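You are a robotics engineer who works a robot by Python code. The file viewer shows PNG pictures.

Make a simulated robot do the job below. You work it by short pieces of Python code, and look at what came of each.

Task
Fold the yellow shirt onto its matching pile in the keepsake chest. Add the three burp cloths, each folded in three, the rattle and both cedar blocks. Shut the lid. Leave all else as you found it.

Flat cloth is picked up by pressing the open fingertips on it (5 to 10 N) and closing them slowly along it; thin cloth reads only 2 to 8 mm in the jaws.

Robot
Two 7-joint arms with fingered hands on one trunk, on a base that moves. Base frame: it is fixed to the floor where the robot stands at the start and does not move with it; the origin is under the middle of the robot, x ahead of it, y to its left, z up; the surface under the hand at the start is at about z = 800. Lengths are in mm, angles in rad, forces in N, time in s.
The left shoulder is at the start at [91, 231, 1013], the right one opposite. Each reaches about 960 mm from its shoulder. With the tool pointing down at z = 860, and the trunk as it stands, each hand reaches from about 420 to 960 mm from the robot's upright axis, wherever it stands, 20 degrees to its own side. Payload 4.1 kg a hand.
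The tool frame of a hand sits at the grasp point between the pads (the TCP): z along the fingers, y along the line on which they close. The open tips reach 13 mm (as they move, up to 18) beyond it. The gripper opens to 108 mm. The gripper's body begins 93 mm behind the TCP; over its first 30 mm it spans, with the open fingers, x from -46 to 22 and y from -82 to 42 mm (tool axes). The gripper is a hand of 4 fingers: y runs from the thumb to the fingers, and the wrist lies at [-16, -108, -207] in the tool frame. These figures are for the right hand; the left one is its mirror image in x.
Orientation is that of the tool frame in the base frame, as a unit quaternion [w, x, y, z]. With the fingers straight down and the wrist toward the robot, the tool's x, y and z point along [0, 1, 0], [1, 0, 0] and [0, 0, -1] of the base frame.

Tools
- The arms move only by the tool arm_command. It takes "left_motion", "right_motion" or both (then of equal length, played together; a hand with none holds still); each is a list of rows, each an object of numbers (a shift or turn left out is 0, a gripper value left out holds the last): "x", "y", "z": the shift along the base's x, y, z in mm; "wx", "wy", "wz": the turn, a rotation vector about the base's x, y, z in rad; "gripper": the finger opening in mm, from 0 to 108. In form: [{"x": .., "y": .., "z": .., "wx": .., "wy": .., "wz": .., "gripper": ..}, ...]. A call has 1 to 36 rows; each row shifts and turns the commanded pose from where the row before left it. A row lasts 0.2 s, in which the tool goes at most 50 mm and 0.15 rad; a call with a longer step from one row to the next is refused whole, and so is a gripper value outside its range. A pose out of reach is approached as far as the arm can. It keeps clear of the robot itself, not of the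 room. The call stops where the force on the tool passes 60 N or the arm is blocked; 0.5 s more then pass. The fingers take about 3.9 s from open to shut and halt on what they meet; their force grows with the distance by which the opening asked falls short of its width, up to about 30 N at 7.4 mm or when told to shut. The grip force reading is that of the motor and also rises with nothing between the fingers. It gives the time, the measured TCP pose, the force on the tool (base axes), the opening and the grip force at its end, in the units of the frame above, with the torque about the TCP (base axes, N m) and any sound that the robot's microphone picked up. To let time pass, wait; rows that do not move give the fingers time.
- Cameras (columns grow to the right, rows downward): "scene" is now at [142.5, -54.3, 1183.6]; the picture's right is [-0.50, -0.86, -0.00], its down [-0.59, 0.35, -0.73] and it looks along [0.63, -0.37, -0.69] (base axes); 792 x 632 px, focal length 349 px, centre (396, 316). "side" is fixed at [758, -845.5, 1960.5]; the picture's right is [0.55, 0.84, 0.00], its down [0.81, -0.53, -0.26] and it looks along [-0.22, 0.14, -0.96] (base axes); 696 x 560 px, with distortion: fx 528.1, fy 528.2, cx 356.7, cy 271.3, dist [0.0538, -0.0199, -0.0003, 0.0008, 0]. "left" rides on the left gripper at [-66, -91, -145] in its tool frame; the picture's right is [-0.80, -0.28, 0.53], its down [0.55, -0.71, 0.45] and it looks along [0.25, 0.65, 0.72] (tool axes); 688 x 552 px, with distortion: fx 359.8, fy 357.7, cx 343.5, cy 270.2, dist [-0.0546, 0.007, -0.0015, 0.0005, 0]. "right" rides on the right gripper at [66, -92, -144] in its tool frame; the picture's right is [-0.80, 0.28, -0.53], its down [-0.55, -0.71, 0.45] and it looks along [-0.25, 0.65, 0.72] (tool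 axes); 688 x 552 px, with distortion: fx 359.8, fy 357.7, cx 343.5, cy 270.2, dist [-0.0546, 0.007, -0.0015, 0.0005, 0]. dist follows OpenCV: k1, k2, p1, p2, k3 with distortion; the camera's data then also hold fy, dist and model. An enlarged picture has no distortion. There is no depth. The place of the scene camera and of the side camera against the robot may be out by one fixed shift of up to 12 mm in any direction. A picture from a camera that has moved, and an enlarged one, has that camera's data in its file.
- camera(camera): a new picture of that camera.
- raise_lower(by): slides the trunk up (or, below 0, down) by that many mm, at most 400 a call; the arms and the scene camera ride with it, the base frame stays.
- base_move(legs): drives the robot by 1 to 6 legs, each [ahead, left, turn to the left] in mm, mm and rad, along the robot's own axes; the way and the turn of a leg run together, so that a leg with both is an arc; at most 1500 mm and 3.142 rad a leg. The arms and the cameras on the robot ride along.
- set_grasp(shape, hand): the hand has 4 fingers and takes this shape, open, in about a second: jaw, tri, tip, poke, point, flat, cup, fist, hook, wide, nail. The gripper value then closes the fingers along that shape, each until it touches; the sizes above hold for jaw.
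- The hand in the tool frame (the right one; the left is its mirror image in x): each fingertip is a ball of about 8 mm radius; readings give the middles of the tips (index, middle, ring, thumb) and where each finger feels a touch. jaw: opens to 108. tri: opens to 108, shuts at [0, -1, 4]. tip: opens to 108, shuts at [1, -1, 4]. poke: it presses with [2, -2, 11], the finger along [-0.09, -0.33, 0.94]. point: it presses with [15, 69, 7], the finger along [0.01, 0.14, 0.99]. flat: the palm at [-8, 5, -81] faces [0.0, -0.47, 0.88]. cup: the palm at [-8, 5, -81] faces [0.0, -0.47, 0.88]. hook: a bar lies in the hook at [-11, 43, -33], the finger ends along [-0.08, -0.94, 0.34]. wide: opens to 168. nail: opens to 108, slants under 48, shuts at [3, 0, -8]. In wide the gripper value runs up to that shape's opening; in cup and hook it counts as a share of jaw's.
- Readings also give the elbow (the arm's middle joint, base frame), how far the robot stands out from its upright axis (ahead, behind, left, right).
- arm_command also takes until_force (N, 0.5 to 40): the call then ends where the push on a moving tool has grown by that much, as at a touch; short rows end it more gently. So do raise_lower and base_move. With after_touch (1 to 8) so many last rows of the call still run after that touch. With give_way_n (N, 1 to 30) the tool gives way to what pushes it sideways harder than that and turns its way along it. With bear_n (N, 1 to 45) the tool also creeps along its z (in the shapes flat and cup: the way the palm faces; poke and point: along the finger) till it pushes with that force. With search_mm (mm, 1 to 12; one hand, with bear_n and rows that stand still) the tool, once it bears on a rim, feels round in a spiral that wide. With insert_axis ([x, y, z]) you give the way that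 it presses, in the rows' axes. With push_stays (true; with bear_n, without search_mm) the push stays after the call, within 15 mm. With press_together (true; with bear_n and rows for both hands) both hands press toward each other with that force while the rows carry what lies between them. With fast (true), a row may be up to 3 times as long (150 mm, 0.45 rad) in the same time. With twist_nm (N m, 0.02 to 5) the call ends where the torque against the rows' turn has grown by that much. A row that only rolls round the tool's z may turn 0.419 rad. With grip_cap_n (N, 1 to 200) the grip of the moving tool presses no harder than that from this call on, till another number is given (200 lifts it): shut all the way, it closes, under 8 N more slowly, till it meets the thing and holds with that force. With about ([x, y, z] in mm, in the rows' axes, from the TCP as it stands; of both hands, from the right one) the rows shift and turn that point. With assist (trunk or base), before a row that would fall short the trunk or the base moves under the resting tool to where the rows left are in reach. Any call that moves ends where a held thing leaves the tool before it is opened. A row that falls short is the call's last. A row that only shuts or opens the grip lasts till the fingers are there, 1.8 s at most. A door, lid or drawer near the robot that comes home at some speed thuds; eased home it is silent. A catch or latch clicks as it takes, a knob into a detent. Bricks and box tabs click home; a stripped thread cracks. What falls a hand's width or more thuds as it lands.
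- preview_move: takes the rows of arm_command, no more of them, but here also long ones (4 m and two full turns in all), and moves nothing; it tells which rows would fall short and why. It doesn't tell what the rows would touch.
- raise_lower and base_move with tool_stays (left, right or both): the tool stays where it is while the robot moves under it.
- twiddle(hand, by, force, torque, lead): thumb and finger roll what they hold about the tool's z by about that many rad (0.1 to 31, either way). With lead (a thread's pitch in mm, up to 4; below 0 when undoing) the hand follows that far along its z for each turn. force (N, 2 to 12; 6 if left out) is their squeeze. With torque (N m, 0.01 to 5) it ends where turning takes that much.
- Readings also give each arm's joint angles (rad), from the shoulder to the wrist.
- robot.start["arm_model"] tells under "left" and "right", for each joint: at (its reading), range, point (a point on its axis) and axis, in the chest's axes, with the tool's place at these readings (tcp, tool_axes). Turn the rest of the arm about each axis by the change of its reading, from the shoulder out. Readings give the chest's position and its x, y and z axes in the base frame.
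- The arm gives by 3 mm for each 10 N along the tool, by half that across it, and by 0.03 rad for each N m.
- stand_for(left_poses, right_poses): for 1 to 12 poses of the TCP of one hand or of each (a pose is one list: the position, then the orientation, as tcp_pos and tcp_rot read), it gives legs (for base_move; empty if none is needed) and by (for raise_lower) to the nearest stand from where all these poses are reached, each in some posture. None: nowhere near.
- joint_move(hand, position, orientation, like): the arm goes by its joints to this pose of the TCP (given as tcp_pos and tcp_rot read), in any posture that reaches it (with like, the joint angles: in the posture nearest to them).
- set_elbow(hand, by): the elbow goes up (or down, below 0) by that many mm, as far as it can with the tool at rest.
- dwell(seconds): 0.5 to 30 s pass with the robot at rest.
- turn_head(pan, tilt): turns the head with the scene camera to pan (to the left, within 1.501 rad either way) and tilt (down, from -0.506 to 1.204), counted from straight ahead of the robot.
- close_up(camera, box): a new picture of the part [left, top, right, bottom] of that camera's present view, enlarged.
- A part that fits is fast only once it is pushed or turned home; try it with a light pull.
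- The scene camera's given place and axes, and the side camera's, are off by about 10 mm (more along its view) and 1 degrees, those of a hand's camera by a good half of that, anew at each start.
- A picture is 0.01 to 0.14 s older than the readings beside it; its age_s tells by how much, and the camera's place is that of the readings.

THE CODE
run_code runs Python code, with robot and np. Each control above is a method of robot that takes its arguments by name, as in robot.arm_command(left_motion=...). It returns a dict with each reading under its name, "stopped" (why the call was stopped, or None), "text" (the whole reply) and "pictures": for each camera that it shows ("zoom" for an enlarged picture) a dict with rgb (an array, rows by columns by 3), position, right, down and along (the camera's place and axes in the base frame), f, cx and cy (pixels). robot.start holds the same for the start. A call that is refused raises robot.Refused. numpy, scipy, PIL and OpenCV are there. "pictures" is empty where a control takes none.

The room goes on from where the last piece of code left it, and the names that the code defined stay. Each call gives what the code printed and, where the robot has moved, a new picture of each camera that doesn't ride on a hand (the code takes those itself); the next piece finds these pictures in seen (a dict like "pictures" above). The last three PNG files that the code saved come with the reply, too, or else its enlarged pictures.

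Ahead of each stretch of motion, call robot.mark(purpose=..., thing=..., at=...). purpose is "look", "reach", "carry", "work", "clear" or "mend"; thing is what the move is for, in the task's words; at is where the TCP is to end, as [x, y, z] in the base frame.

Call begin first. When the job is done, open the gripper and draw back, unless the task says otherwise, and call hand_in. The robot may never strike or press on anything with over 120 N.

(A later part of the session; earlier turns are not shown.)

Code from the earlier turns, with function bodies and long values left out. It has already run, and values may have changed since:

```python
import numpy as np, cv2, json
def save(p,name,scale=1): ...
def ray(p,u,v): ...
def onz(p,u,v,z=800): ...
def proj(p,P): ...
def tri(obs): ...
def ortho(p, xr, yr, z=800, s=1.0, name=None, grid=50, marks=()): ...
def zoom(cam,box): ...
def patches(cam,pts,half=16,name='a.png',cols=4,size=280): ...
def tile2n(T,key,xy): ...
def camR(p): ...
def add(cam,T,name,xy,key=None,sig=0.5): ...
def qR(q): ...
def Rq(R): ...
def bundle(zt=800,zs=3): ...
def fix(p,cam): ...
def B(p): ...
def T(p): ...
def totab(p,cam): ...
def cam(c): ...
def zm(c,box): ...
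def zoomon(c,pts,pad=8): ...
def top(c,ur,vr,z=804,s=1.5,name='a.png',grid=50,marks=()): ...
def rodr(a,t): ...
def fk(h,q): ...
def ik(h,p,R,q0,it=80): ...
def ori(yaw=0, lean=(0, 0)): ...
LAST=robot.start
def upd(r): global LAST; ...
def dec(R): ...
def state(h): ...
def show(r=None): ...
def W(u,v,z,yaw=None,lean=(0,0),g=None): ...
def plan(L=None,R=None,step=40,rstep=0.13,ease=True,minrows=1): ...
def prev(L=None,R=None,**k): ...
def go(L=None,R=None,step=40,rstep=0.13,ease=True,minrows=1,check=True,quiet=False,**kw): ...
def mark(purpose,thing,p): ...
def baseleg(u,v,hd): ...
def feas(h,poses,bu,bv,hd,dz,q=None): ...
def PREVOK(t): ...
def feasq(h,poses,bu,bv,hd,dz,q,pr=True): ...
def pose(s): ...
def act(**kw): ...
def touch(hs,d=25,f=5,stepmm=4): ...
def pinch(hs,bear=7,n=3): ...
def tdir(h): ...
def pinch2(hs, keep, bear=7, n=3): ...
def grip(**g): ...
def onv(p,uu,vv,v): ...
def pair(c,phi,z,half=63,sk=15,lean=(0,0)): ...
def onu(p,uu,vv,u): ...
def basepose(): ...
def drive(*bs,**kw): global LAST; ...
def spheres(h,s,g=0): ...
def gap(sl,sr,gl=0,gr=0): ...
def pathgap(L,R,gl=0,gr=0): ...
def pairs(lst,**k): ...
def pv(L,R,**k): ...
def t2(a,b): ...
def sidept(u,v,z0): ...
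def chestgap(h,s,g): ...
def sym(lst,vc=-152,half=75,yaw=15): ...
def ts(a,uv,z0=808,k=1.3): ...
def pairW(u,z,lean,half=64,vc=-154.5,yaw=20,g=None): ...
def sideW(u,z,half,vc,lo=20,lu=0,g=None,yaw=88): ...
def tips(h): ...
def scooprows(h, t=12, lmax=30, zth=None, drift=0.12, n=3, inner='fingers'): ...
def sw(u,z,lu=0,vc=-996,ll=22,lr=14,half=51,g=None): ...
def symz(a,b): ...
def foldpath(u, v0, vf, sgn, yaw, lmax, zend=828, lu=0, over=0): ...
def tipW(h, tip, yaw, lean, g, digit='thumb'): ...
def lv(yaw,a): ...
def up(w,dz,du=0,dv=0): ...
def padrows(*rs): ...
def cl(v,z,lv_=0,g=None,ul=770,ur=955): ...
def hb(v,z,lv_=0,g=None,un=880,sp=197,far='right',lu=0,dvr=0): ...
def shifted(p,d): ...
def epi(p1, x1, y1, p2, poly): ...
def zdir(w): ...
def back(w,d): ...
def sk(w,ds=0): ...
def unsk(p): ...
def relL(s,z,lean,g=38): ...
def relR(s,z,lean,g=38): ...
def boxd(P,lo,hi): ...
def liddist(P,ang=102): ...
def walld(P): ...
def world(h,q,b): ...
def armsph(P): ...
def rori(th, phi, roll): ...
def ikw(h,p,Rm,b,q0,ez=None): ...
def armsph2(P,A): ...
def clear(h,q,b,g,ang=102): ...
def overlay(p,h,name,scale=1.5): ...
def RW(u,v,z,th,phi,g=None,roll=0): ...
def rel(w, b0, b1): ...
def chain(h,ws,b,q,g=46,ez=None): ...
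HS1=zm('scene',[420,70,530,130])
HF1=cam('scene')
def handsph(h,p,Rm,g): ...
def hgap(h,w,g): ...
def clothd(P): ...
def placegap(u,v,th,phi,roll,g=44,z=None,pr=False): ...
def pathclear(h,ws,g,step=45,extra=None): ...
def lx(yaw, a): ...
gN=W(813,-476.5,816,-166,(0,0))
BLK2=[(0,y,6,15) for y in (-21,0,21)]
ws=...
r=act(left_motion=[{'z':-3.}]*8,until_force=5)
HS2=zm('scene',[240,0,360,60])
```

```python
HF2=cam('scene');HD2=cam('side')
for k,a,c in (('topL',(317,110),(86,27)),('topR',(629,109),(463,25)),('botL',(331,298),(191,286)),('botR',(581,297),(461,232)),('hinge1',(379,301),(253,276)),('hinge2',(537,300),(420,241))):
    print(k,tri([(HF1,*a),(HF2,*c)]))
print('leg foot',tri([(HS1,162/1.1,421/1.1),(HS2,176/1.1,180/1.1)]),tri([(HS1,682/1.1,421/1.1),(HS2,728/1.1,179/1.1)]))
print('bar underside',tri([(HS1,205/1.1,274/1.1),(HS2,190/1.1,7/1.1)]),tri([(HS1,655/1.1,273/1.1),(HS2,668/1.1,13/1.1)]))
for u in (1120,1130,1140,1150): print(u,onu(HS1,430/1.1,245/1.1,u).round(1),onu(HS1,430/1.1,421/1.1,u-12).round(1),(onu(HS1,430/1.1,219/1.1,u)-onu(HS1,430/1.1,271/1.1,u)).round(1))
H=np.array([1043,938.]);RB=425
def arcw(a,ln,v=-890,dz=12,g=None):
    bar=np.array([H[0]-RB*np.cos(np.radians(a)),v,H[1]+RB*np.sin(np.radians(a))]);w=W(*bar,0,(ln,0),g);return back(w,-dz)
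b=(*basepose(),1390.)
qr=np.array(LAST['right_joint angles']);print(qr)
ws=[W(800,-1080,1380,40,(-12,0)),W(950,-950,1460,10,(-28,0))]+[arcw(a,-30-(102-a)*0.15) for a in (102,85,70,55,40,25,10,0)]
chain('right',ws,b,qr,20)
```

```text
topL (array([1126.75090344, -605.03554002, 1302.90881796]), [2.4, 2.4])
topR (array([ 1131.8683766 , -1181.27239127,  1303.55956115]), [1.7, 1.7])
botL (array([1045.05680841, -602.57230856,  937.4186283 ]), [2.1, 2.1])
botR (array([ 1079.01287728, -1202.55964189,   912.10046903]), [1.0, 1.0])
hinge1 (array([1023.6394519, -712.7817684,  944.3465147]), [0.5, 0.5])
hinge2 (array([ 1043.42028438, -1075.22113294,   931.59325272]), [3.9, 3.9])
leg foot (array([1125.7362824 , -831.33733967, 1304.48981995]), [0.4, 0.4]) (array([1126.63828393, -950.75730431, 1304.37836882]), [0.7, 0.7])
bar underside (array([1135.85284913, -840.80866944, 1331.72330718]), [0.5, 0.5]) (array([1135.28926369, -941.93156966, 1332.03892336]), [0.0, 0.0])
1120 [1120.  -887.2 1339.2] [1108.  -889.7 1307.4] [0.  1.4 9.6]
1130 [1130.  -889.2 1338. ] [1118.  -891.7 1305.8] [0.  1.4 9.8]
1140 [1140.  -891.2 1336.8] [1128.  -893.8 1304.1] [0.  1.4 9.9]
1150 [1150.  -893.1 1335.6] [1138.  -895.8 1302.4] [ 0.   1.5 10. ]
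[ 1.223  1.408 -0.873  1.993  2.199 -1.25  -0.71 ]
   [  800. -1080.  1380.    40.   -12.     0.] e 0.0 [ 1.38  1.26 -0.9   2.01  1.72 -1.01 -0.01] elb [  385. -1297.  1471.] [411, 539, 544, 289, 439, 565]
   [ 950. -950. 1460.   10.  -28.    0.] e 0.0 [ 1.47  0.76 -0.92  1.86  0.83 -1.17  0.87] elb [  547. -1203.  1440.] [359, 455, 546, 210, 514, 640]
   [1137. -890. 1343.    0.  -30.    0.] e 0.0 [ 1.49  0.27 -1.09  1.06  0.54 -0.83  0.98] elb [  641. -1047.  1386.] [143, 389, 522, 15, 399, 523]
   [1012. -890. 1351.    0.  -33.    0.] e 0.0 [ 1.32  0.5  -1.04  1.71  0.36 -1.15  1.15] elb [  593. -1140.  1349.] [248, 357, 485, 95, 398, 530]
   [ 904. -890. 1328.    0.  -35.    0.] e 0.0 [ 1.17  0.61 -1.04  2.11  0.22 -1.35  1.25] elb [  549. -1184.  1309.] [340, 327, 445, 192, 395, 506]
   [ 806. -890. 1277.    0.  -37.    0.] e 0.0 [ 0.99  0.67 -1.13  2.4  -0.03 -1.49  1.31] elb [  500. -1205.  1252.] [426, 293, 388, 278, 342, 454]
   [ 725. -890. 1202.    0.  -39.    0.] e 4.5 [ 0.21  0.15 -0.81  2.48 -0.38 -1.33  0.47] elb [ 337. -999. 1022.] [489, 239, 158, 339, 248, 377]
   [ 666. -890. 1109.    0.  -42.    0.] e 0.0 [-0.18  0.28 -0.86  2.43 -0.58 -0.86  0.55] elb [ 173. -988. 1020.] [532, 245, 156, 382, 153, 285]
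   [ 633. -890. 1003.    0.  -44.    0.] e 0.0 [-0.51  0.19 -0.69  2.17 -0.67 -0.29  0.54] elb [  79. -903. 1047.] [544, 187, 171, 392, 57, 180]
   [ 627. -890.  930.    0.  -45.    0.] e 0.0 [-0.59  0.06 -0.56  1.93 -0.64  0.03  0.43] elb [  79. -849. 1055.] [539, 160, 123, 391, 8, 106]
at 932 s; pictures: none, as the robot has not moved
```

```python
H=np.array([1039,935.]);RB=415;A0=103.6
def leanat(a): return float(np.interp(a,[0,25,55,104],[-55,-40,-28,-25]))
def arcw(a,ln=None,v=-887,dz=7,g=None):
    ln=leanat(a) if ln is None else ln
    bar=np.array([H[0]-RB*np.cos(np.radians(a)),v,H[1]+RB*np.sin(np.radians(a))]);w=W(*bar,0,(ln,0),g);return back(w,-dz)
for S4 in ((240,-790,-12,1400),(245,-810,-12,1410),(235,-810,-5,1410)):
    print(S4)
    ws=[W(830,-1060,1390,45,(-12,0)),W(1000,-930,1450,12,(-24,0))]+[arcw(a) for a in (A0,85,70,55,40,30,20,10,0.7)]
    chain('right',ws,S4,qr,20)
```

```text
(240, -790, -12, 1400)
   [  830. -1060.  1390.    45.   -12.     0.] e 0.0 [ 1.37  1.19 -0.88  2.07  1.53 -1.07  0.21] elb [  478. -1364.  1472.] [386, 516, 554, 264, 452, 575]
   [1000. -930. 1450.   12.  -24.    0.] e 0.0 [ 1.55  0.66 -1.02  1.65  0.8  -1.21  0.93] elb [  623. -1212.  1463.] [316, 467, 557, 169, 500, 631]
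   [1140. -887. 1332.    0.  -25.    0.] e 0.0 [ 1.54  0.26 -1.17  0.95  0.6  -0.91  1.06] elb [  666. -1075.  1409.] [136, 412, 545, 5, 390, 513]
   [1006. -887. 1342.    0.  -26.    0.] e 0.0 [ 1.4   0.51 -1.12  1.67  0.45 -1.3   1.28] elb [  640. -1178.  1386.] [247, 389, 522, 96, 391, 523]
   [ 900. -887. 1319.    0.  -27.    0.] e 0.0 [ 1.29  0.59 -1.14  2.06  0.35 -1.54  1.41] elb [  618. -1216.  1357.] [334, 363, 493, 193, 390, 499]
   [ 804. -887. 1269.    0.  -28.    0.] e 0.0 [ 1.17  0.6  -1.24  2.34  0.17 -1.74  1.52] elb [  598. -1230.  1310.] [417, 321, 446, 277, 337, 449]
   [ 725. -887. 1196.    0.  -34.    0.] e 0.0 [ 1.    0.57 -1.53  2.45 -0.28 -1.86  1.59] elb [  566. -1229.  1239.] [468, 257, 375, 340, 245, 374]
   [ 684. -887. 1137.    0.  -38.    0.] e 0.0 [ 0.88  0.55 -1.74  2.39 -0.58 -1.87  1.66] elb [  535. -1230.  1196.] [489, 220, 318, 369, 182, 315]
   [ 654. -887. 1072.    0.  -43.    0.] e 0.0 [ 0.78  0.53 -1.91  2.23 -0.83 -1.84  1.78] elb [  504. -1229.  1162.] [512, 198, 239, 386, 116, 248]
   [ 636. -887. 1002.    0.  -49.    0.] e 0.0 [ 0.7   0.5  -2.01  1.99 -1.   -1.82  1.94] elb [  478. -1219.  1134.] [530, 181, 148, 391, 54, 178]
   [ 630. -887.  936.    0.  -55.    0.] e 0.0 [ 0.63  0.44 -2.07  1.7  -1.09 -1.81  2.12] elb [  458. -1199.  1108.] [542, 160, 64, 390, 12, 109]
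(245, -810, -12, 1410)
   [  830. -1060.  1390.    45.   -12.     0.] e 0.0 [ 1.34  1.16 -0.87  2.11  1.47 -1.08  0.28] elb [  493. -1379.  1470.] [386, 516, 563, 264, 452, 575]
   [1000. -930. 1450.   12.  -24.    0.] e 0.0 [ 1.53  0.62 -1.02  1.67  0.76 -1.24  0.96] elb [  634. -1221.  1464.] [316, 468, 567, 169, 500, 631]
   [1140. -887. 1332.    0.  -25.    0.] e 0.0 [ 1.53  0.23 -1.18  0.95  0.57 -0.93  1.09] elb [  672. -1085.  1412.] [136, 415, 548, 5, 390, 513]
   [1006. -887. 1342.    0.  -26.    0.] e 0.0 [ 1.39  0.47 -1.13  1.66  0.42 -1.32  1.3 ] elb [  649. -1184.  1387.] [247, 390, 523, 96, 391, 523]
   [ 900. -887. 1319.    0.  -27.    0.] e 0.0 [ 1.29  0.54 -1.15  2.05  0.31 -1.57  1.42] elb [  629. -1219.  1356.] [334, 361, 492, 193, 390, 499]
   [ 804. -887. 1269.    0.  -28.    0.] e 0.0 [ 1.16  0.54 -1.27  2.32  0.13 -1.78  1.52] elb [  611. -1229.  1308.] [417, 317, 444, 277, 337, 449]
   [ 725. -887. 1196.    0.  -34.    0.] e 0.0 [ 1.01  0.5  -1.57  2.42 -0.3  -1.9   1.61] elb [  579. -1227.  1240.] [455, 255, 376, 340, 245, 374]
   [ 684. -887. 1137.    0.  -38.    0.] e 0.0 [ 0.9   0.48 -1.78  2.35 -0.58 -1.91  1.68] elb [  550. -1227.  1199.] [474, 217, 320, 369, 182, 315]
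   [ 654. -887. 1072.    0.  -43.    0.] e 0.0 [ 0.8   0.46 -1.95  2.19 -0.81 -1.89  1.8 ] elb [  521. -1225.  1166.] [496, 192, 239, 386, 116, 248]
   [ 636. -887. 1002.    0.  -49.    0.] e 0.0 [ 0.72  0.43 -2.06  1.94 -0.97 -1.87  1.96] elb [  495. -1214.  1138.] [515, 176, 149, 391, 54, 178]
   [ 630. -887.  936.    0.  -55.    0.] e 0.0 [ 0.64  0.36 -2.11  1.66 -1.05 -1.86  2.14] elb [  472. -1194.  1112.] [531, 160, 65, 390, 12, 109]
(235, -810, -5, 1410)
   [  830. -1060.  1390.    45.   -12.     0.] e 0.0 [ 1.27  1.33 -0.82  2.17  1.49 -1.06  0.3 ] elb [  493. -1382.  1478.] [386, 516, 562, 264, 452, 575]
   [1000. -930. 1450.   12.  -24.    0.] e 0.0 [ 1.47  0.77 -0.99  1.75  0.76 -1.28  0.98] elb [  647. -1228.  1460.] [316, 463, 566, 169, 500, 631]
   [1140. -887. 1332.    0.  -25.    0.] e 0.0 [ 1.45  0.41 -1.14  1.1   0.53 -1.    1.12] elb [  688. -1105.  1404.] [136, 407, 540, 5, 390, 513]
   [1006. -887. 1342.    0.  -26.    0.] e 0.0 [ 1.33  0.61 -1.09  1.75  0.41 -1.37  1.31] elb [  663. -1190.  1383.] [247, 386, 519, 96, 391, 523]
   [ 900. -887. 1319.    0.  -27.    0.] e 0.0 [ 1.23  0.68 -1.11  2.12  0.31 -1.61  1.44] elb [  644. -1222.  1355.] [334, 360, 491, 193, 390, 499]
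   [ 804. -887. 1269.    0.  -28.    0.] e 0.0 [ 1.11  0.66 -1.23  2.39  0.13 -1.83  1.54] elb [  627. -1229.  1308.] [417, 315, 444, 277, 337, 449]
   [ 725. -887. 1196.    0.  -34.    0.] e 0.0 [ 0.95  0.6  -1.54  2.47 -0.33 -1.95  1.62] elb [  596. -1223.  1238.] [437, 250, 374, 340, 245, 374]
   [ 684. -887. 1137.    0.  -38.    0.] e 0.0 [ 0.84  0.57 -1.75  2.4  -0.62 -1.96  1.68] elb [  567. -1221.  1196.] [457, 211, 317, 369, 182, 315]
   [ 654. -887. 1072.    0.  -43.    0.] e 0.0 [ 0.74  0.55 -1.91  2.22 -0.84 -1.94  1.8 ] elb [  537. -1220.  1163.] [479, 184, 239, 386, 116, 248]
   [ 636. -887. 1002.    0.  -49.    0.] e 0.0 [ 0.66  0.5  -2.01  1.97 -0.99 -1.92  1.97] elb [  510. -1210.  1135.] [499, 167, 149, 391, 54, 178]
   [ 630. -887.  936.    0.  -55.    0.] e 0.0 [ 0.58  0.44 -2.06  1.68 -1.06 -1.9   2.14] elb [  487. -1191.  1110.] [515, 158, 65, 390, 12, 109]
at 932 s; pictures: none, as the robot has not moved
```

```python
def leanat(a): return float(np.interp(a,[0,20,40,60,104],[-58,-47,-37,-31,-28]))
S4=(222,-785,-14,1405)
ws=[W(830,-1060,1390,45,(-12,0)),W(1000,-930,1450,12,(-24,0))]+[arcw(a) for a in (A0,85,70,55,40,30,20,10,0.7)]
chain('right',ws,S4,qr,20)
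mark('clear','cedar block',[754,-656,1120])
r=act(left_motion=[{'gripper':79.}]);print(r['left_grip_width'],r.get('left_touch'),tips('left'))
r=upd(robot.raise_lower(by=295));show(r)
top('side',(640,1060),(-1190,-580),835,1.6,'a.png')
```

```text
[  830. -1060.  1390.    45.   -12.     0.] e 0.0 [ 1.4   1.12 -0.92  1.98  1.53 -1.06  0.16] elb [  466. -1351.  1474.] [386, 526, 559, 264, 452, 575]
   [1000. -930. 1450.   12.  -24.    0.] e 0.0 [ 1.57  0.59 -1.03  1.55  0.81 -1.15  0.88] elb [  603. -1196.  1467.] [316, 473, 563, 169, 500, 631]
   [1140. -887. 1332.    0.  -28.    0.] e 0.0 [ 1.56  0.16 -1.2   0.77  0.59 -0.77  1.05] elb [  641. -1045.  1411.] [134, 414, 547, 5, 389, 512]
   [1006. -887. 1342.    0.  -29.    0.] e 0.0 [ 1.39  0.45 -1.14  1.58  0.37 -1.21  1.28] elb [  615. -1167.  1382.] [248, 387, 518, 96, 390, 522]
   [ 901. -887. 1319.    0.  -30.    0.] e 0.0 [ 1.28  0.54 -1.15  1.98  0.26 -1.46  1.39] elb [  590. -1209.  1349.] [337, 359, 485, 193, 389, 498]
   [ 805. -887. 1269.    0.  -32.    0.] e 0.0 [ 1.14  0.57 -1.26  2.26  0.04 -1.65  1.48] elb [  564. -1228.  1298.] [422, 316, 434, 277, 337, 448]
   [ 725. -887. 1196.    0.  -37.    0.] e 0.0 [ 0.96  0.55 -1.5   2.37 -0.35 -1.75  1.55] elb [  526. -1232.  1230.] [489, 258, 365, 341, 245, 374]
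   [ 684. -887. 1137.    0.  -42.    0.] e 0.0 [ 0.84  0.55 -1.69  2.3  -0.66 -1.74  1.64] elb [  490. -1235.  1189.] [520, 228, 307, 369, 181, 314]
   [ 654. -887. 1072.    0.  -47.    0.] e 0.0 [ 0.74  0.54 -1.84  2.14 -0.9  -1.71  1.77] elb [  458. -1234.  1158.] [539, 214, 223, 387, 116, 248]
   [ 636. -887. 1003.    0.  -52.    0.] e 0.0 [ 0.66  0.5  -1.94  1.9  -1.07 -1.7   1.96] elb [  434. -1222.  1132.] [543, 178, 135, 391, 53, 178]
   [ 630. -887.  936.    0.  -58.    0.] e 0.0 [ 0.59  0.43 -1.99  1.62 -1.17 -1.71  2.15] elb [  417. -1199.  1107.] [543, 160, 53, 391, 13, 98]
80.6 None [[ 706.9 -646.4  826.5]
 [ 707.5 -664.5  825.3]
 [ 706.8 -683.3  830.2]
 [ 802.4 -661.2  826.4]]
t 937.4 stopped: None
  left [ 754.8 -656.4 1124.4 -180.3    0.    -0.3] F [ 0.9 -2.1  1.1] w 80.2 gf 0.2 elbow [ 807. -378. 1483.]
  right [  679.7 -1130.7  1304.1    67.9     0.1    -0.1] F [-2.7  2.4 -2. ] w 31.5 gf 0.1 elbow [  318. -1313.  1473.]
  base [ 275.7 -683.9] -22.4 chest z 1403.4
at 937 s; pictures: scene, side, a.png
```

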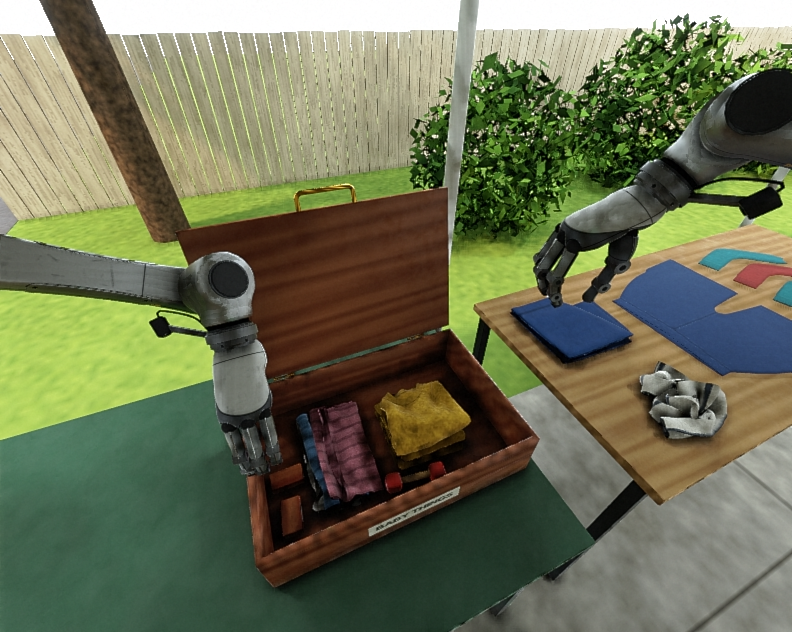

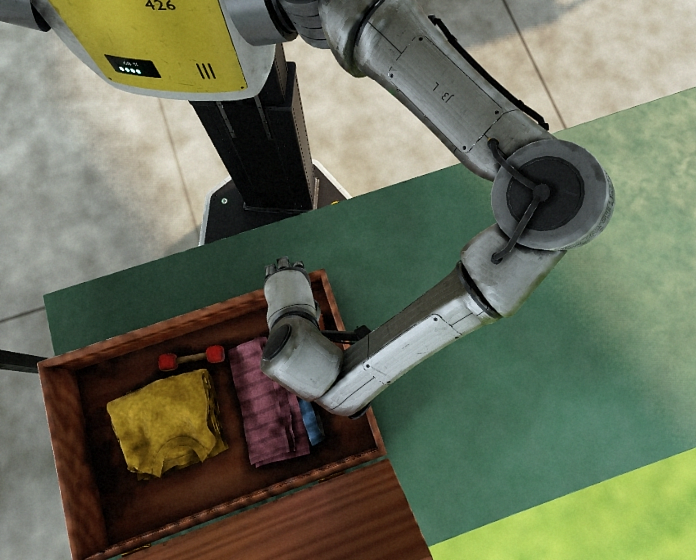

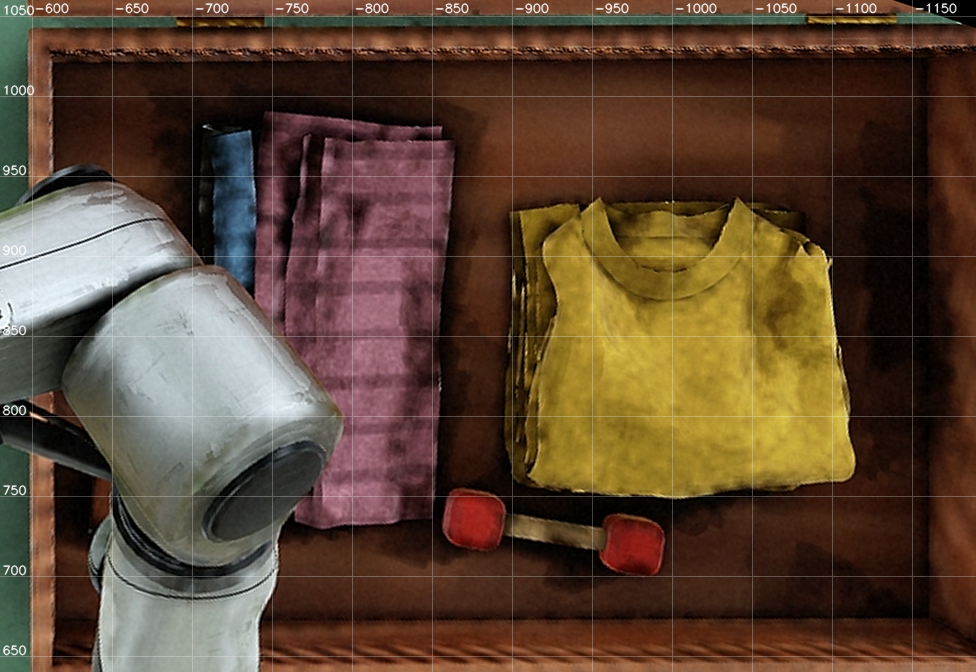

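```python
HS3=zm('scene',[280,165,370,225]);save(HS3,'a.png',1.1)
save(zm('scene',[245,350,500,560]),'b.png',1.3)
print([proj(HS3,p)*1.1 for p in ([1136,-891,1337],[1129,-831,1303],[1129,-951,1303])])
```

```text
[array([428.37783674, 295.48802518]), array([181.12185457, 506.55625126]), array([719.68735902, 419.09067818])]
at 937 s; pictures: a.png, b.png
```

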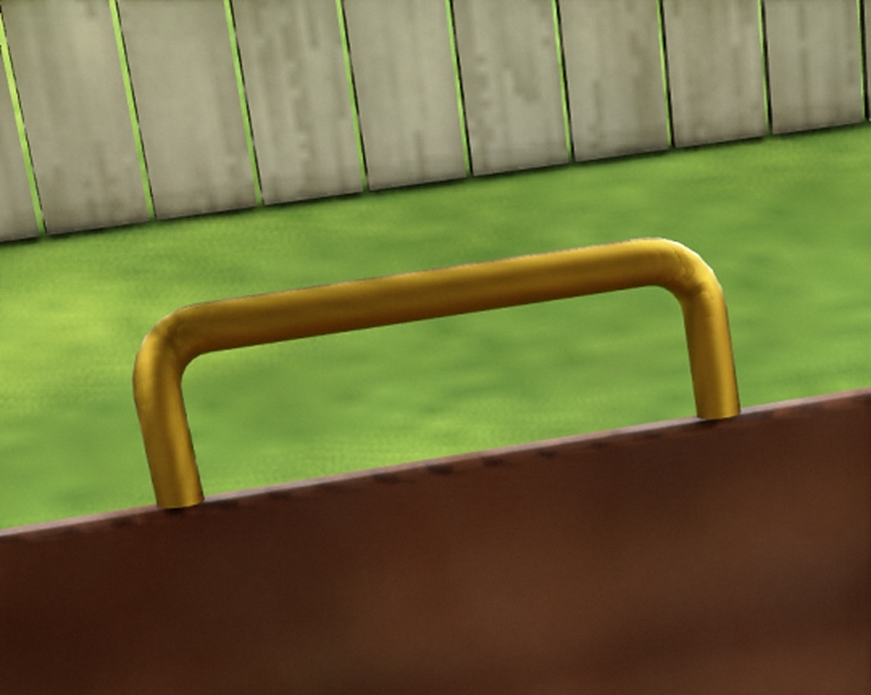

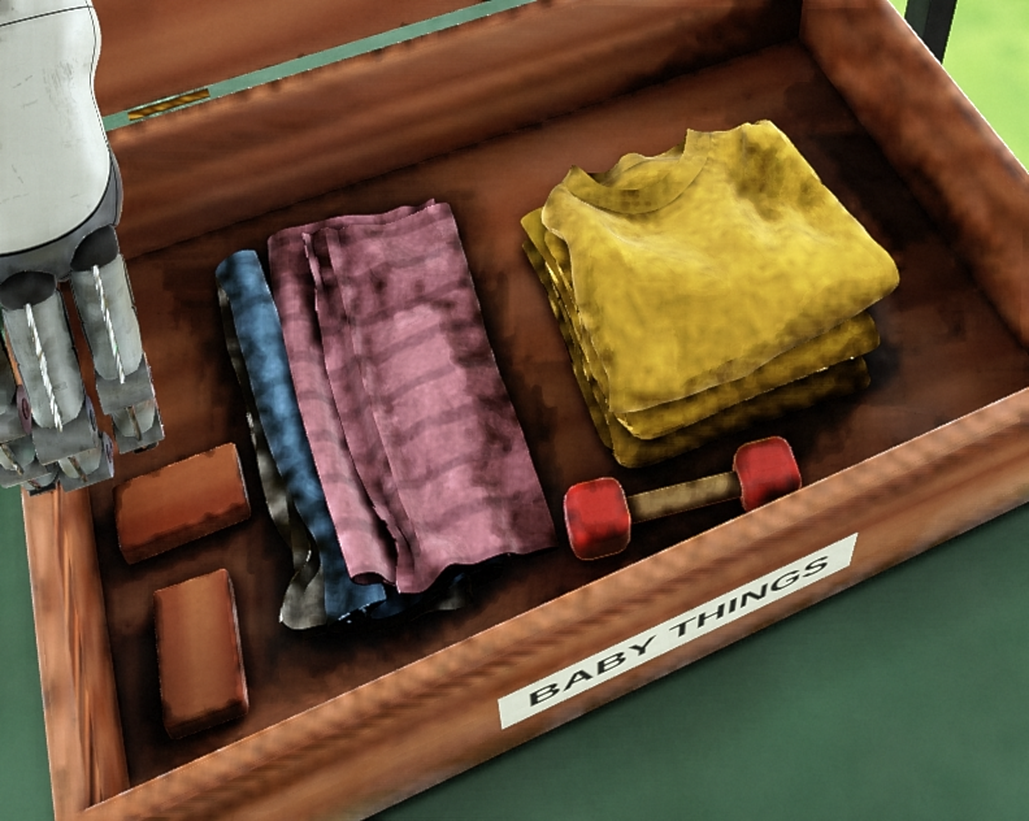

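```python
mark('reach','lid',arcw(A0)['s'])
drive(S4[:3])
b=(*basepose(),LAST['chest position'][2]);print(b)
gH=arcw(A0,g=32)
Rp=[W(830,-1065,1385,48,(-12,0)),W(1000,-935,1440,14,(-24,0)),back(gH,75)]
sl=state('left')
Lp=[W(sl[0]-5,-600,1135,sl[3]+4,(0,0)),W(690,-480,1145,-160,(0,0)),W(680,-420,1150,-152,(0,0))]
print(pv(Lp,Rp,step=42),pathgap(Lp,Rp,80,32))
pathclear('right',Rp,32,step=42);pathclear('left',Lp,80,step=42)
full=Rp+[gH]+[arcw(a) for a in (90,75,60,45,30,15,0.7)]
out,_=plan(None,full,step=48,rstep=0.145,ease=False);rows=out['right_motion'];print(len(rows))
print(robot.preview_move(right_motion=rows[:36])['text'])
```

```text
t 939.2 stopped: None
  left [ 691.7 -688.6 1124.9 -171.9    0.1   -0.3] F [-0.8 -0.5  0.4] w 80.2 gf 0.0 elbow [ 703. -404. 1483.]
  right [  685.9 -1169.8  1304.     76.1     0.     -0.2] F [-0.8  1.3 -0.8] w 31.5 gf 0.2 elbow [  354. -1401.  1473.]
  base [ 221.8 -782.3] -13.9 chest z 1403.5
(np.float64(221.78149299186097), np.float64(-782.3285558934309), np.float64(-13.947889756541162), 1403.5)
(14, 'every row is in reach') [(372, 15, 2), (379, 15, 2), (392, 15, 20)]
[(368, 369, 401, 417, 0), (386, 341, 417, 408, 0), (404, 315, 435, 400, 0), (423, 289, 451, 392, 0), (441, 264, 465, 383, 0), (458, 240, 477, 373, 0), (478, 219, 490, 363, 0), (487, 201, 502, 352, 0), (489, 185, 511, 338, 0), (489, 169, 517, 320, 0), (484, 150, 518, 297, 0), (470, 124, 509, 263, 0), (452, 92, 499, 225, 0), (445, 76, 496, 207, 0)]
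q [ 1.62  0.31 -1.2   1.04  0.64 -0.94  1.09]
[(181, 262, 258, 228, 0), (186, 266, 271, 235, 0), (190, 269, 285, 247, 0), (194, 274, 299, 264, 0), (201, 284, 315, 285, 0), (215, 301, 334, 305, 0), (233, 331, 357, 334, 0), (244, 348, 369, 352, 0)]
q [ 1.46  1.75 -2.01  1.78 -0.87  1.42  0.72]
34
every row is in reach
right fingertips at the last pose, as now bent (base frame): [[403.0, -1010.0, 956.0], [398.0, -1029.0, 955.0], [390.0, -1045.0, 958.0], [374.0, -1014.0, 915.0]]
at 939 s; pictures: scene, side
```

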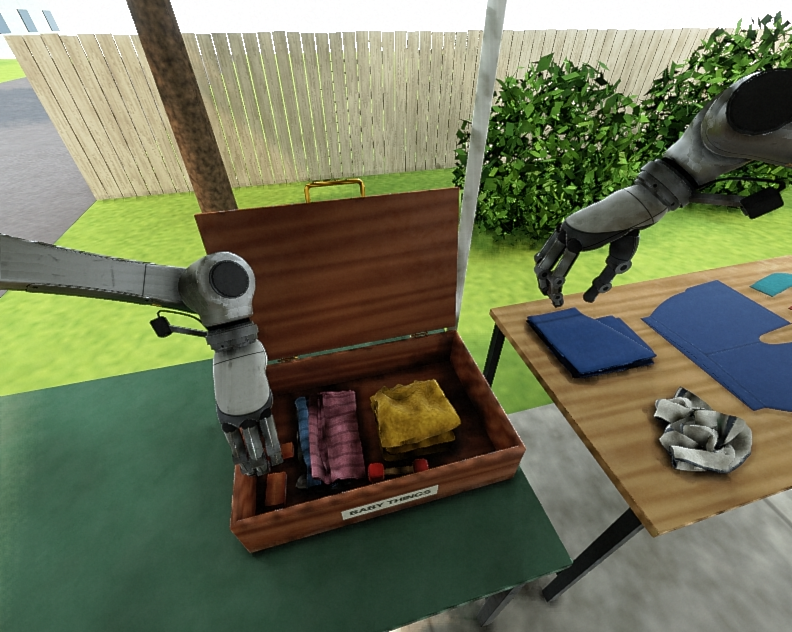

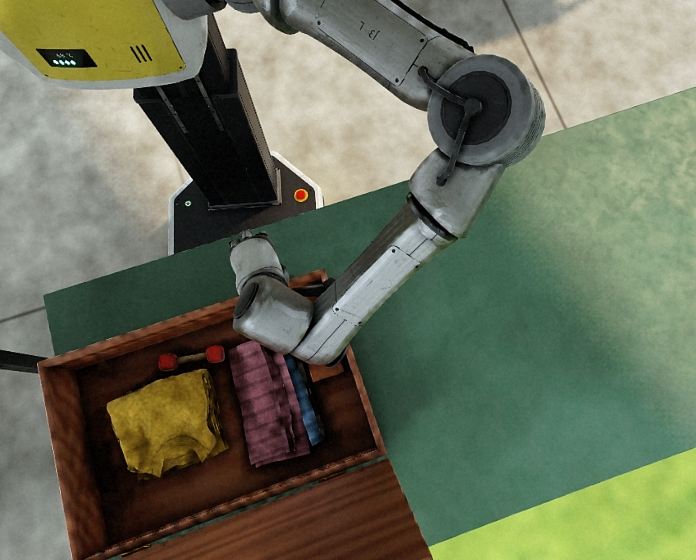

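```python
go(L=Lp,R=Rp,step=42)
pR=cam('right');save(pR,'a.png',1.3)
HR1=zoomon('right',[(1136,-825,1345),(1136,-957,1345),(1129,-825,1295),(1129,-957,1295)],25);save(HR1,'b.png',1.2)
print([proj(HR1,p)*1.2 for p in ([1136,-891,1337],[1129,-831,1303],[1129,-951,1303])])
HS4=zoomon('scene',[(1136,-815,1420),(1136,-967,1420),(1129,-815,1295),(1129,-967,1295)],5);save(HS4,'c.png',1)
```

```text
t 943.3 stopped: None
  left [ 680.2 -417.6 1149.2 -152.1    0.2    0.1] F [ 0.4 -2.8  1. ] w 80.2 gf 0.1 elbow [ 521. -240. 1515.]
  right [1104.8 -883.8 1399.6   -0.2  -27.9    0.1] F [-1.2  2.6 -0.3] w 31.4 gf 0.0 elbow [  634. -1092.  1454.]
  base [ 221.9 -782.1] -13.9 chest z 1405.2
[array([481.04850446, 280.2310883 ]), array([136.9055679, 270.6789694]), array([612.60257102, 518.52546909])]
at 943 s; pictures: scene, side, a.png, b.png, c.png
```

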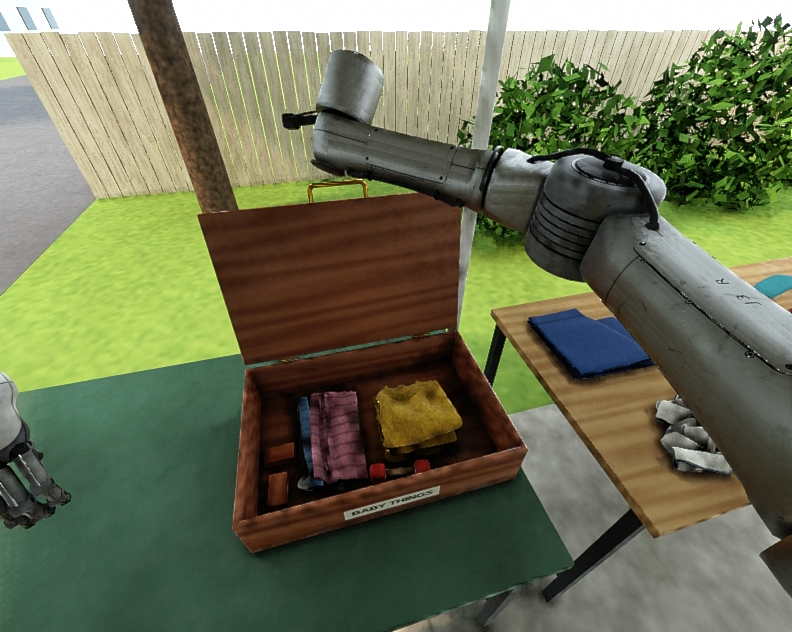

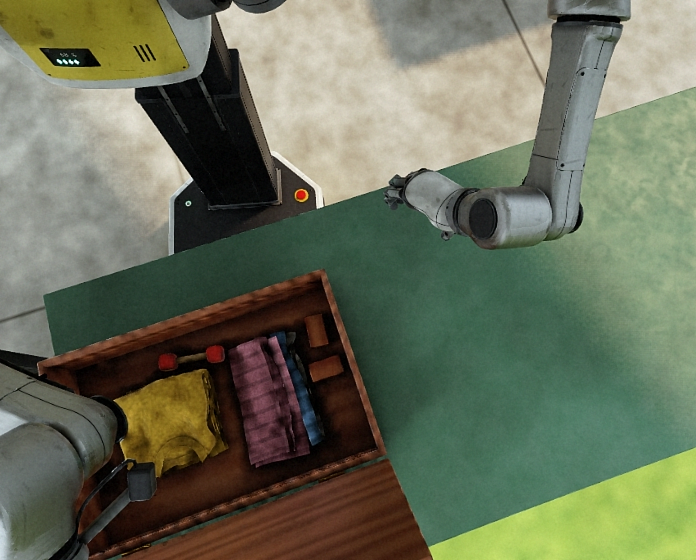

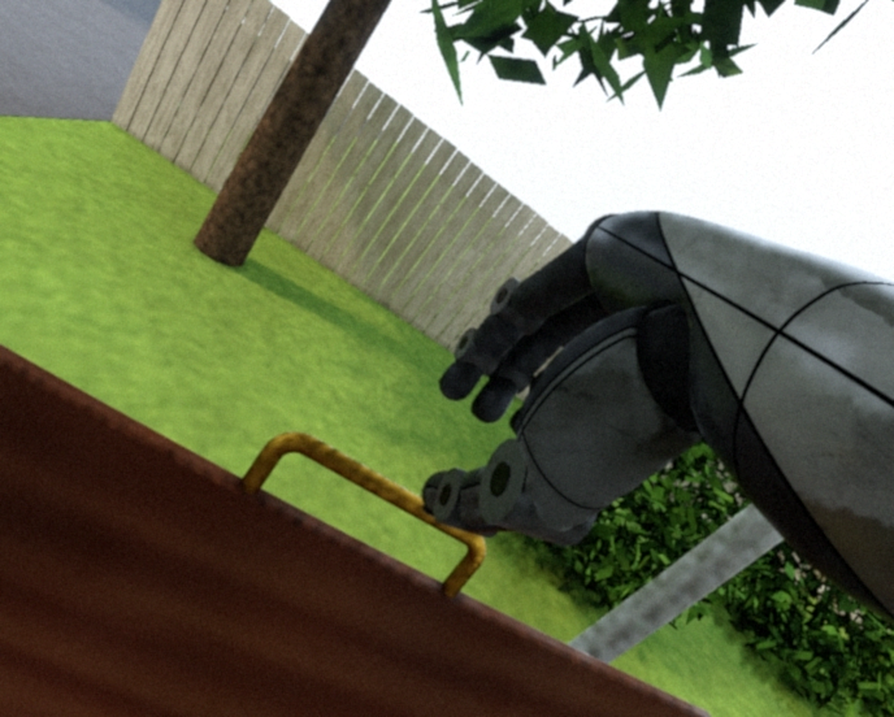

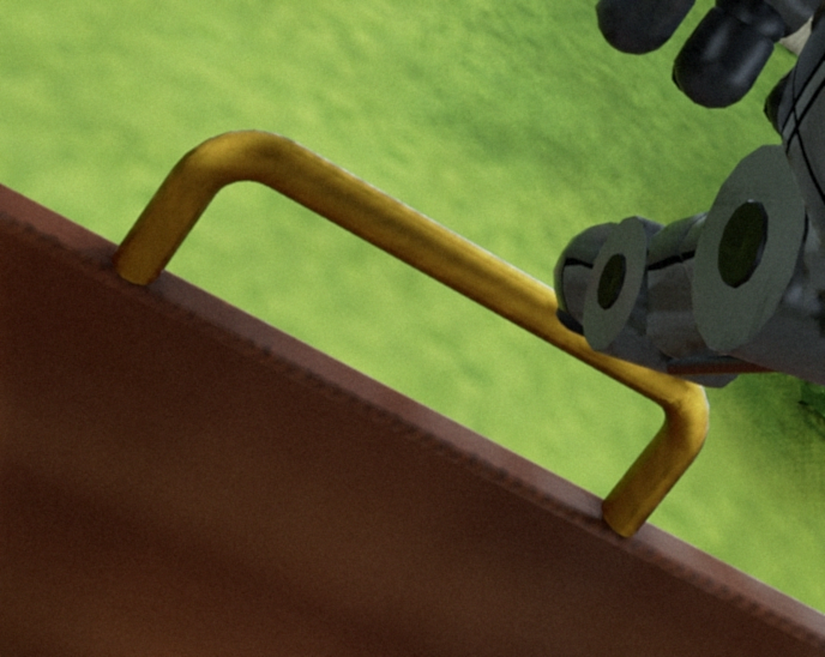

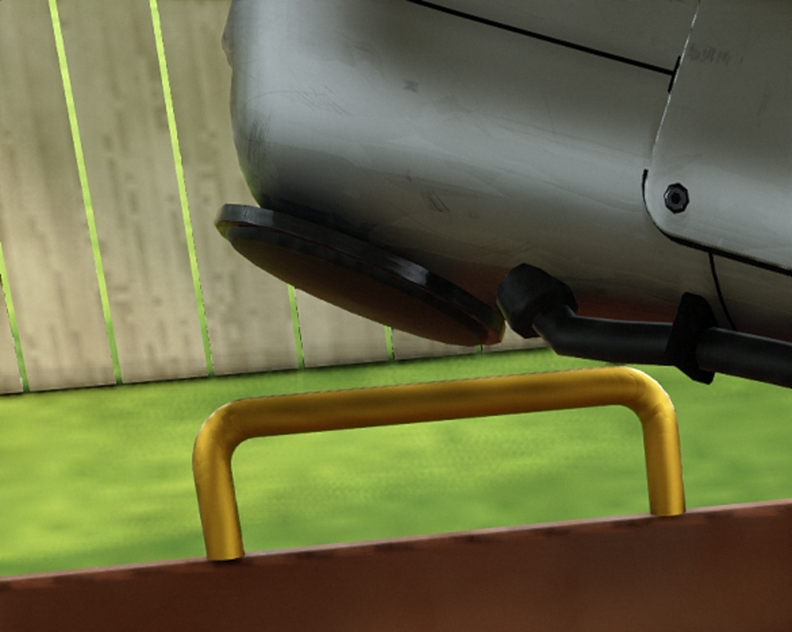

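```python
gH=up(arcw(A0),0.5,-1,0)
go(R=[back(gH,22)],step=22,quiet=True)
go(R=[gH],step=7,until_force=6)
print(tips('right'),LAST.get('right_touch'))
HR2=zm('right',[230,220,460,450]);save(HR2,'a.png',1.3)
print([proj(HR2,p)*1.3 for p in ([1136,-891,1337],[1136,-860,1337],[1129,-831,1303])])
```

```text
t 946.9 stopped: None
  left [ 680.4 -417.  1149.  -152.1    0.2    0.1] F [ 0.4 -3.   0.5] w 80.2 gf 0.1 elbow [ 521. -240. 1515.]
  right [1139.  -886.  1331.9    0.3  -28.3   -0.3] F [-1.1  1.5  1.3] w 31.4 gf 0.0 elbow [  639. -1060.  1415.]
  base [ 221.9 -782.1] -13.9 chest z 1405.2
[[1161.7 -876.7 1340.1]
 [1161.6 -896.8 1338.3]
 [1160.7 -914.1 1344. ]
 [1118.1 -888.  1317.6]] None
[array([507.14902832, 369.62650252]), array([354.72429387, 273.21619355]), array([ 78.49250266, 350.50368857])]
at 947 s; pictures: scene, side, a.png
```

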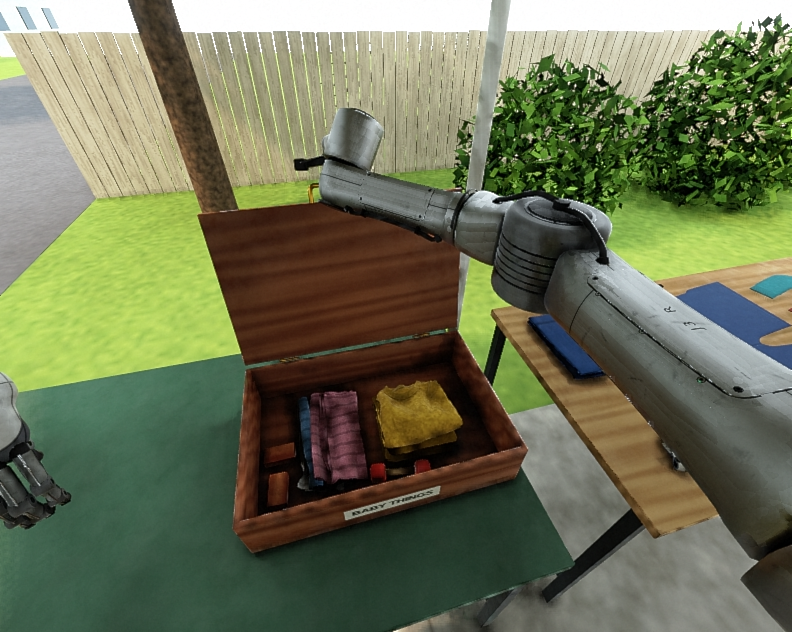

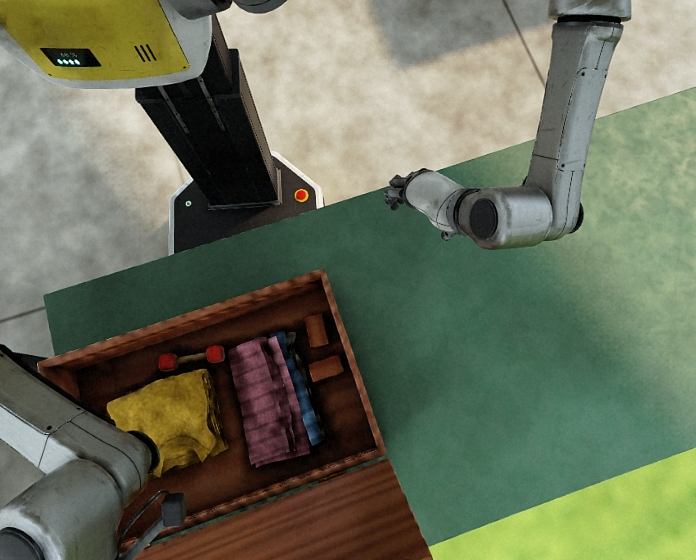

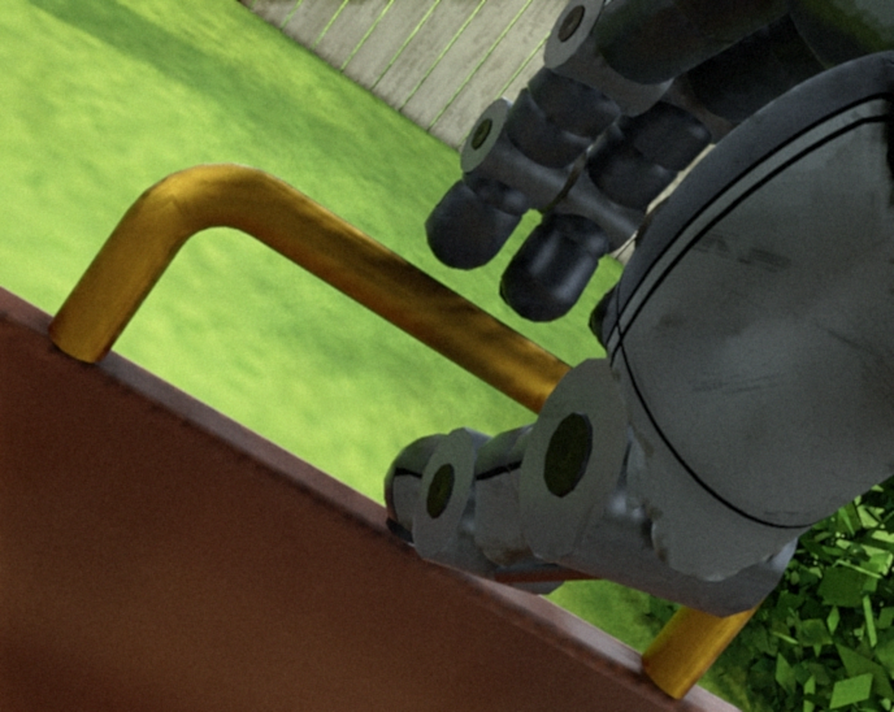

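```python
print(tri([(HR1,137/1.2,273/1.2),(HR2,78/1.3,345/1.3)]),tri([(HR1,620/1.2,523/1.2),(HR2,665/1.3,681/1.3)]))
r=act(right_motion=[{'gripper':0.}],grip_cap_n=25);show(r)
print(LAST['right_fingertips'],LAST.get('right_touch'),LAST['right_torque'])
HR3=zm('right',[230,220,460,450]);save(HR3,'a.png',1.3)
```

```text
(array([1123.43182918, -830.41302616, 1308.15328708]), [0.4, 0.4]) (array([1126.2407545 , -950.97140472, 1305.78375027]), [0.1, 0.1])
t 948.6 stopped: None
  left [ 680.  -417.5 1149.2 -152.1    0.2    0.1] F [ 0.4 -3.3  0.1] w 80.2 gf 0.1 elbow [ 521. -240. 1515.]
  right [1137.8 -886.9 1329.1    0.1  -28.2   -0.2] F [-7.6  1.7  0.3] w 2.6 gf 25.4 elbow [  638. -1061.  1413.]
  base [ 221.8 -782.1] -13.9 chest z 1405.0
  ! right_touch: [[6.5, -0.2, -4.4], [-8.9, -0.6, -2.9], [-28.0, 0.2, -4.9], [1.6, -6.7, -6.5]]
[[7.6, 1.7, 2.9], [-10.9, 1.6, 2.6], [-28.1, 3.1, 0.8], [0.7, -9.1, 2.1]] [[6.5, -0.2, -4.4], [-8.9, -0.6, -2.9], [-28.0, 0.2, -4.9], [1.6, -6.7, -6.5]] [-0.29, 0.14, 0.04]
at 949 s; pictures: scene, side, a.png
```

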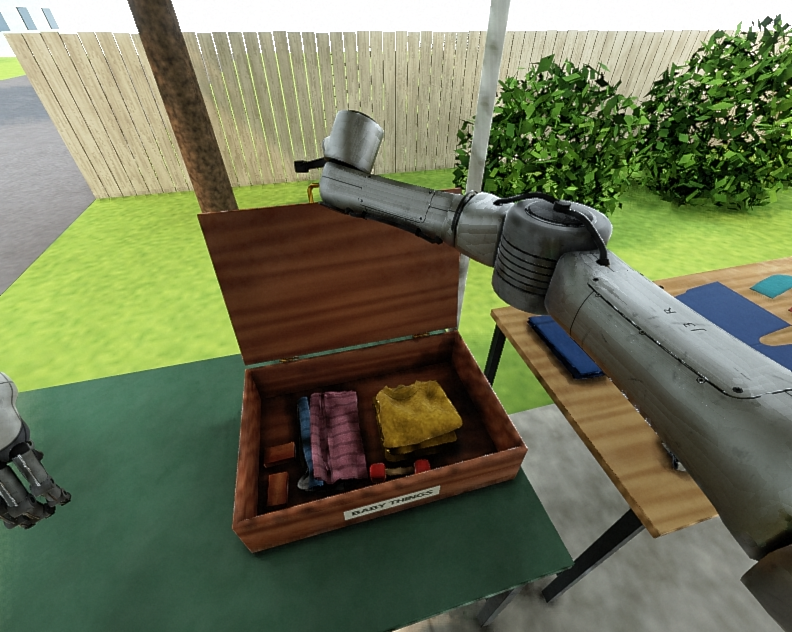

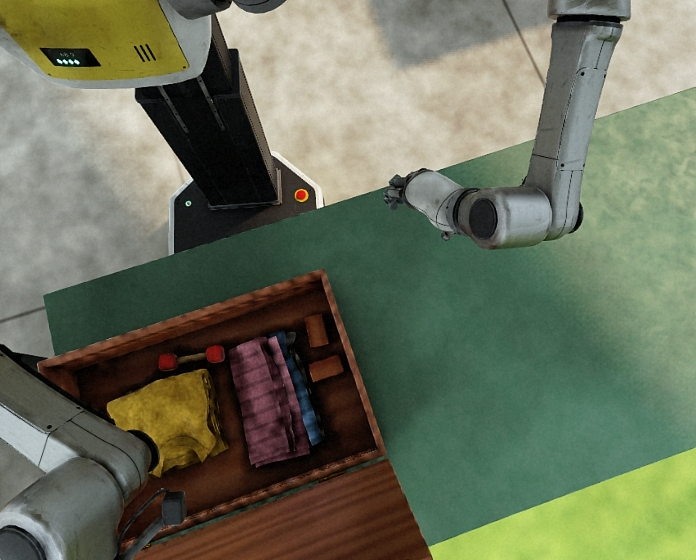

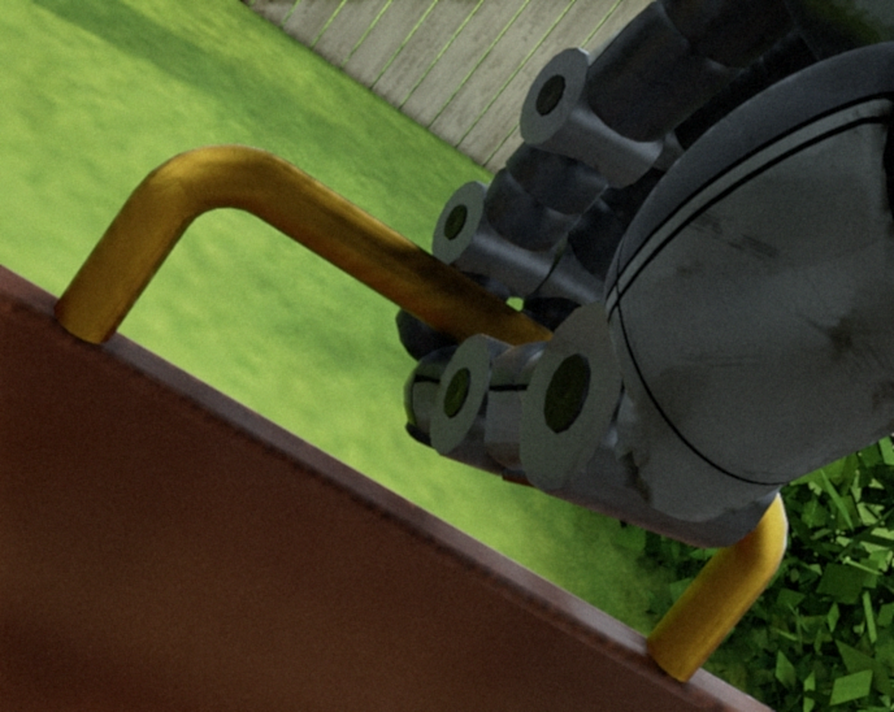

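```python
RB=411.5;OFF=np.array([1.2,0,2.0]);BT=np.array([0,-3.5,-7.])
def arcw(a,dr=0):
    ln=leanat(a);bar=np.array([H[0]-(RB+dr)*np.cos(np.radians(a)),-887,H[1]+(RB+dr)*np.sin(np.radians(a))])
    return W(*(bar-ori(0,(ln,0))@BT),0,(ln,0))
def lidstate():
    s=state('right');p=s[:3]+ori(s[3],s[4:])@BT;d=np.array([H[0]-p[0],p[2]-H[1]]);a=np.arctan2(d[1],d[0]);F=T(LAST['right_contact_force'])
    print('angle',round(np.degrees(a),1),'R',round(np.hypot(*d),1),'F radial',round(-F[0]*np.cos(a)+F[2]*np.sin(a),1),'F opening',round(F[0]*np.sin(a)+F[2]*np.cos(a),1),'Fv',round(F[1],1),LAST.get('right_touch'),LAST['right_grip_width'])
lidstate()
mark('work','lid',arcw(0.7)['s'])
ws=[up(arcw(a),-OFF[2],-OFF[0]) for a in (97,90,83,76,70)]
go(R=ws,step=18);lidstate()
save(zm('right',[230,220,460,450]),'a.png',1.2)
```

```text
angle 103.1 R 409.2 F radial -1.4 F opening -7.5 Fv 1.7 [[6.5, -0.2, -4.4], [-8.9, -0.6, -2.9], [-28.0, 0.2, -4.9], [1.6, -6.7, -6.5]] 2.6
t 952.3 stopped: None
  left [ 681.7 -417.9 1148.4 -152.1    0.3    0.1] F [ 0.4 -2.7  0. ] w 80.2 gf 0.2 elbow [ 517. -238. 1515.]
  right [ 907.4 -887.6 1316.4    0.1  -30.2   -0.3] F [  5.6   0.1 -21. ] w 0.0 gf 24.4 elbow [  588. -1219.  1375.]
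  base [ 221.9 -782.1] -13.9 chest z 1403.3
  ! right_touch: [[7.3, -0.1, -4.7], [-8.6, -1.5, -2.3], [-27.0, 0.7, -4.9], [1.1, -7.1, -6.7]]
angle 70.3 R 409.7 F radial -21.7 F opening -1.8 Fv 0.1 [[7.3, -0.1, -4.7], [-8.6, -1.5, -2.3], [-27.0, 0.7, -4.9], [1.1, -7.1, -6.7]] 0.0
at 952 s; pictures: scene, side, a.png
```

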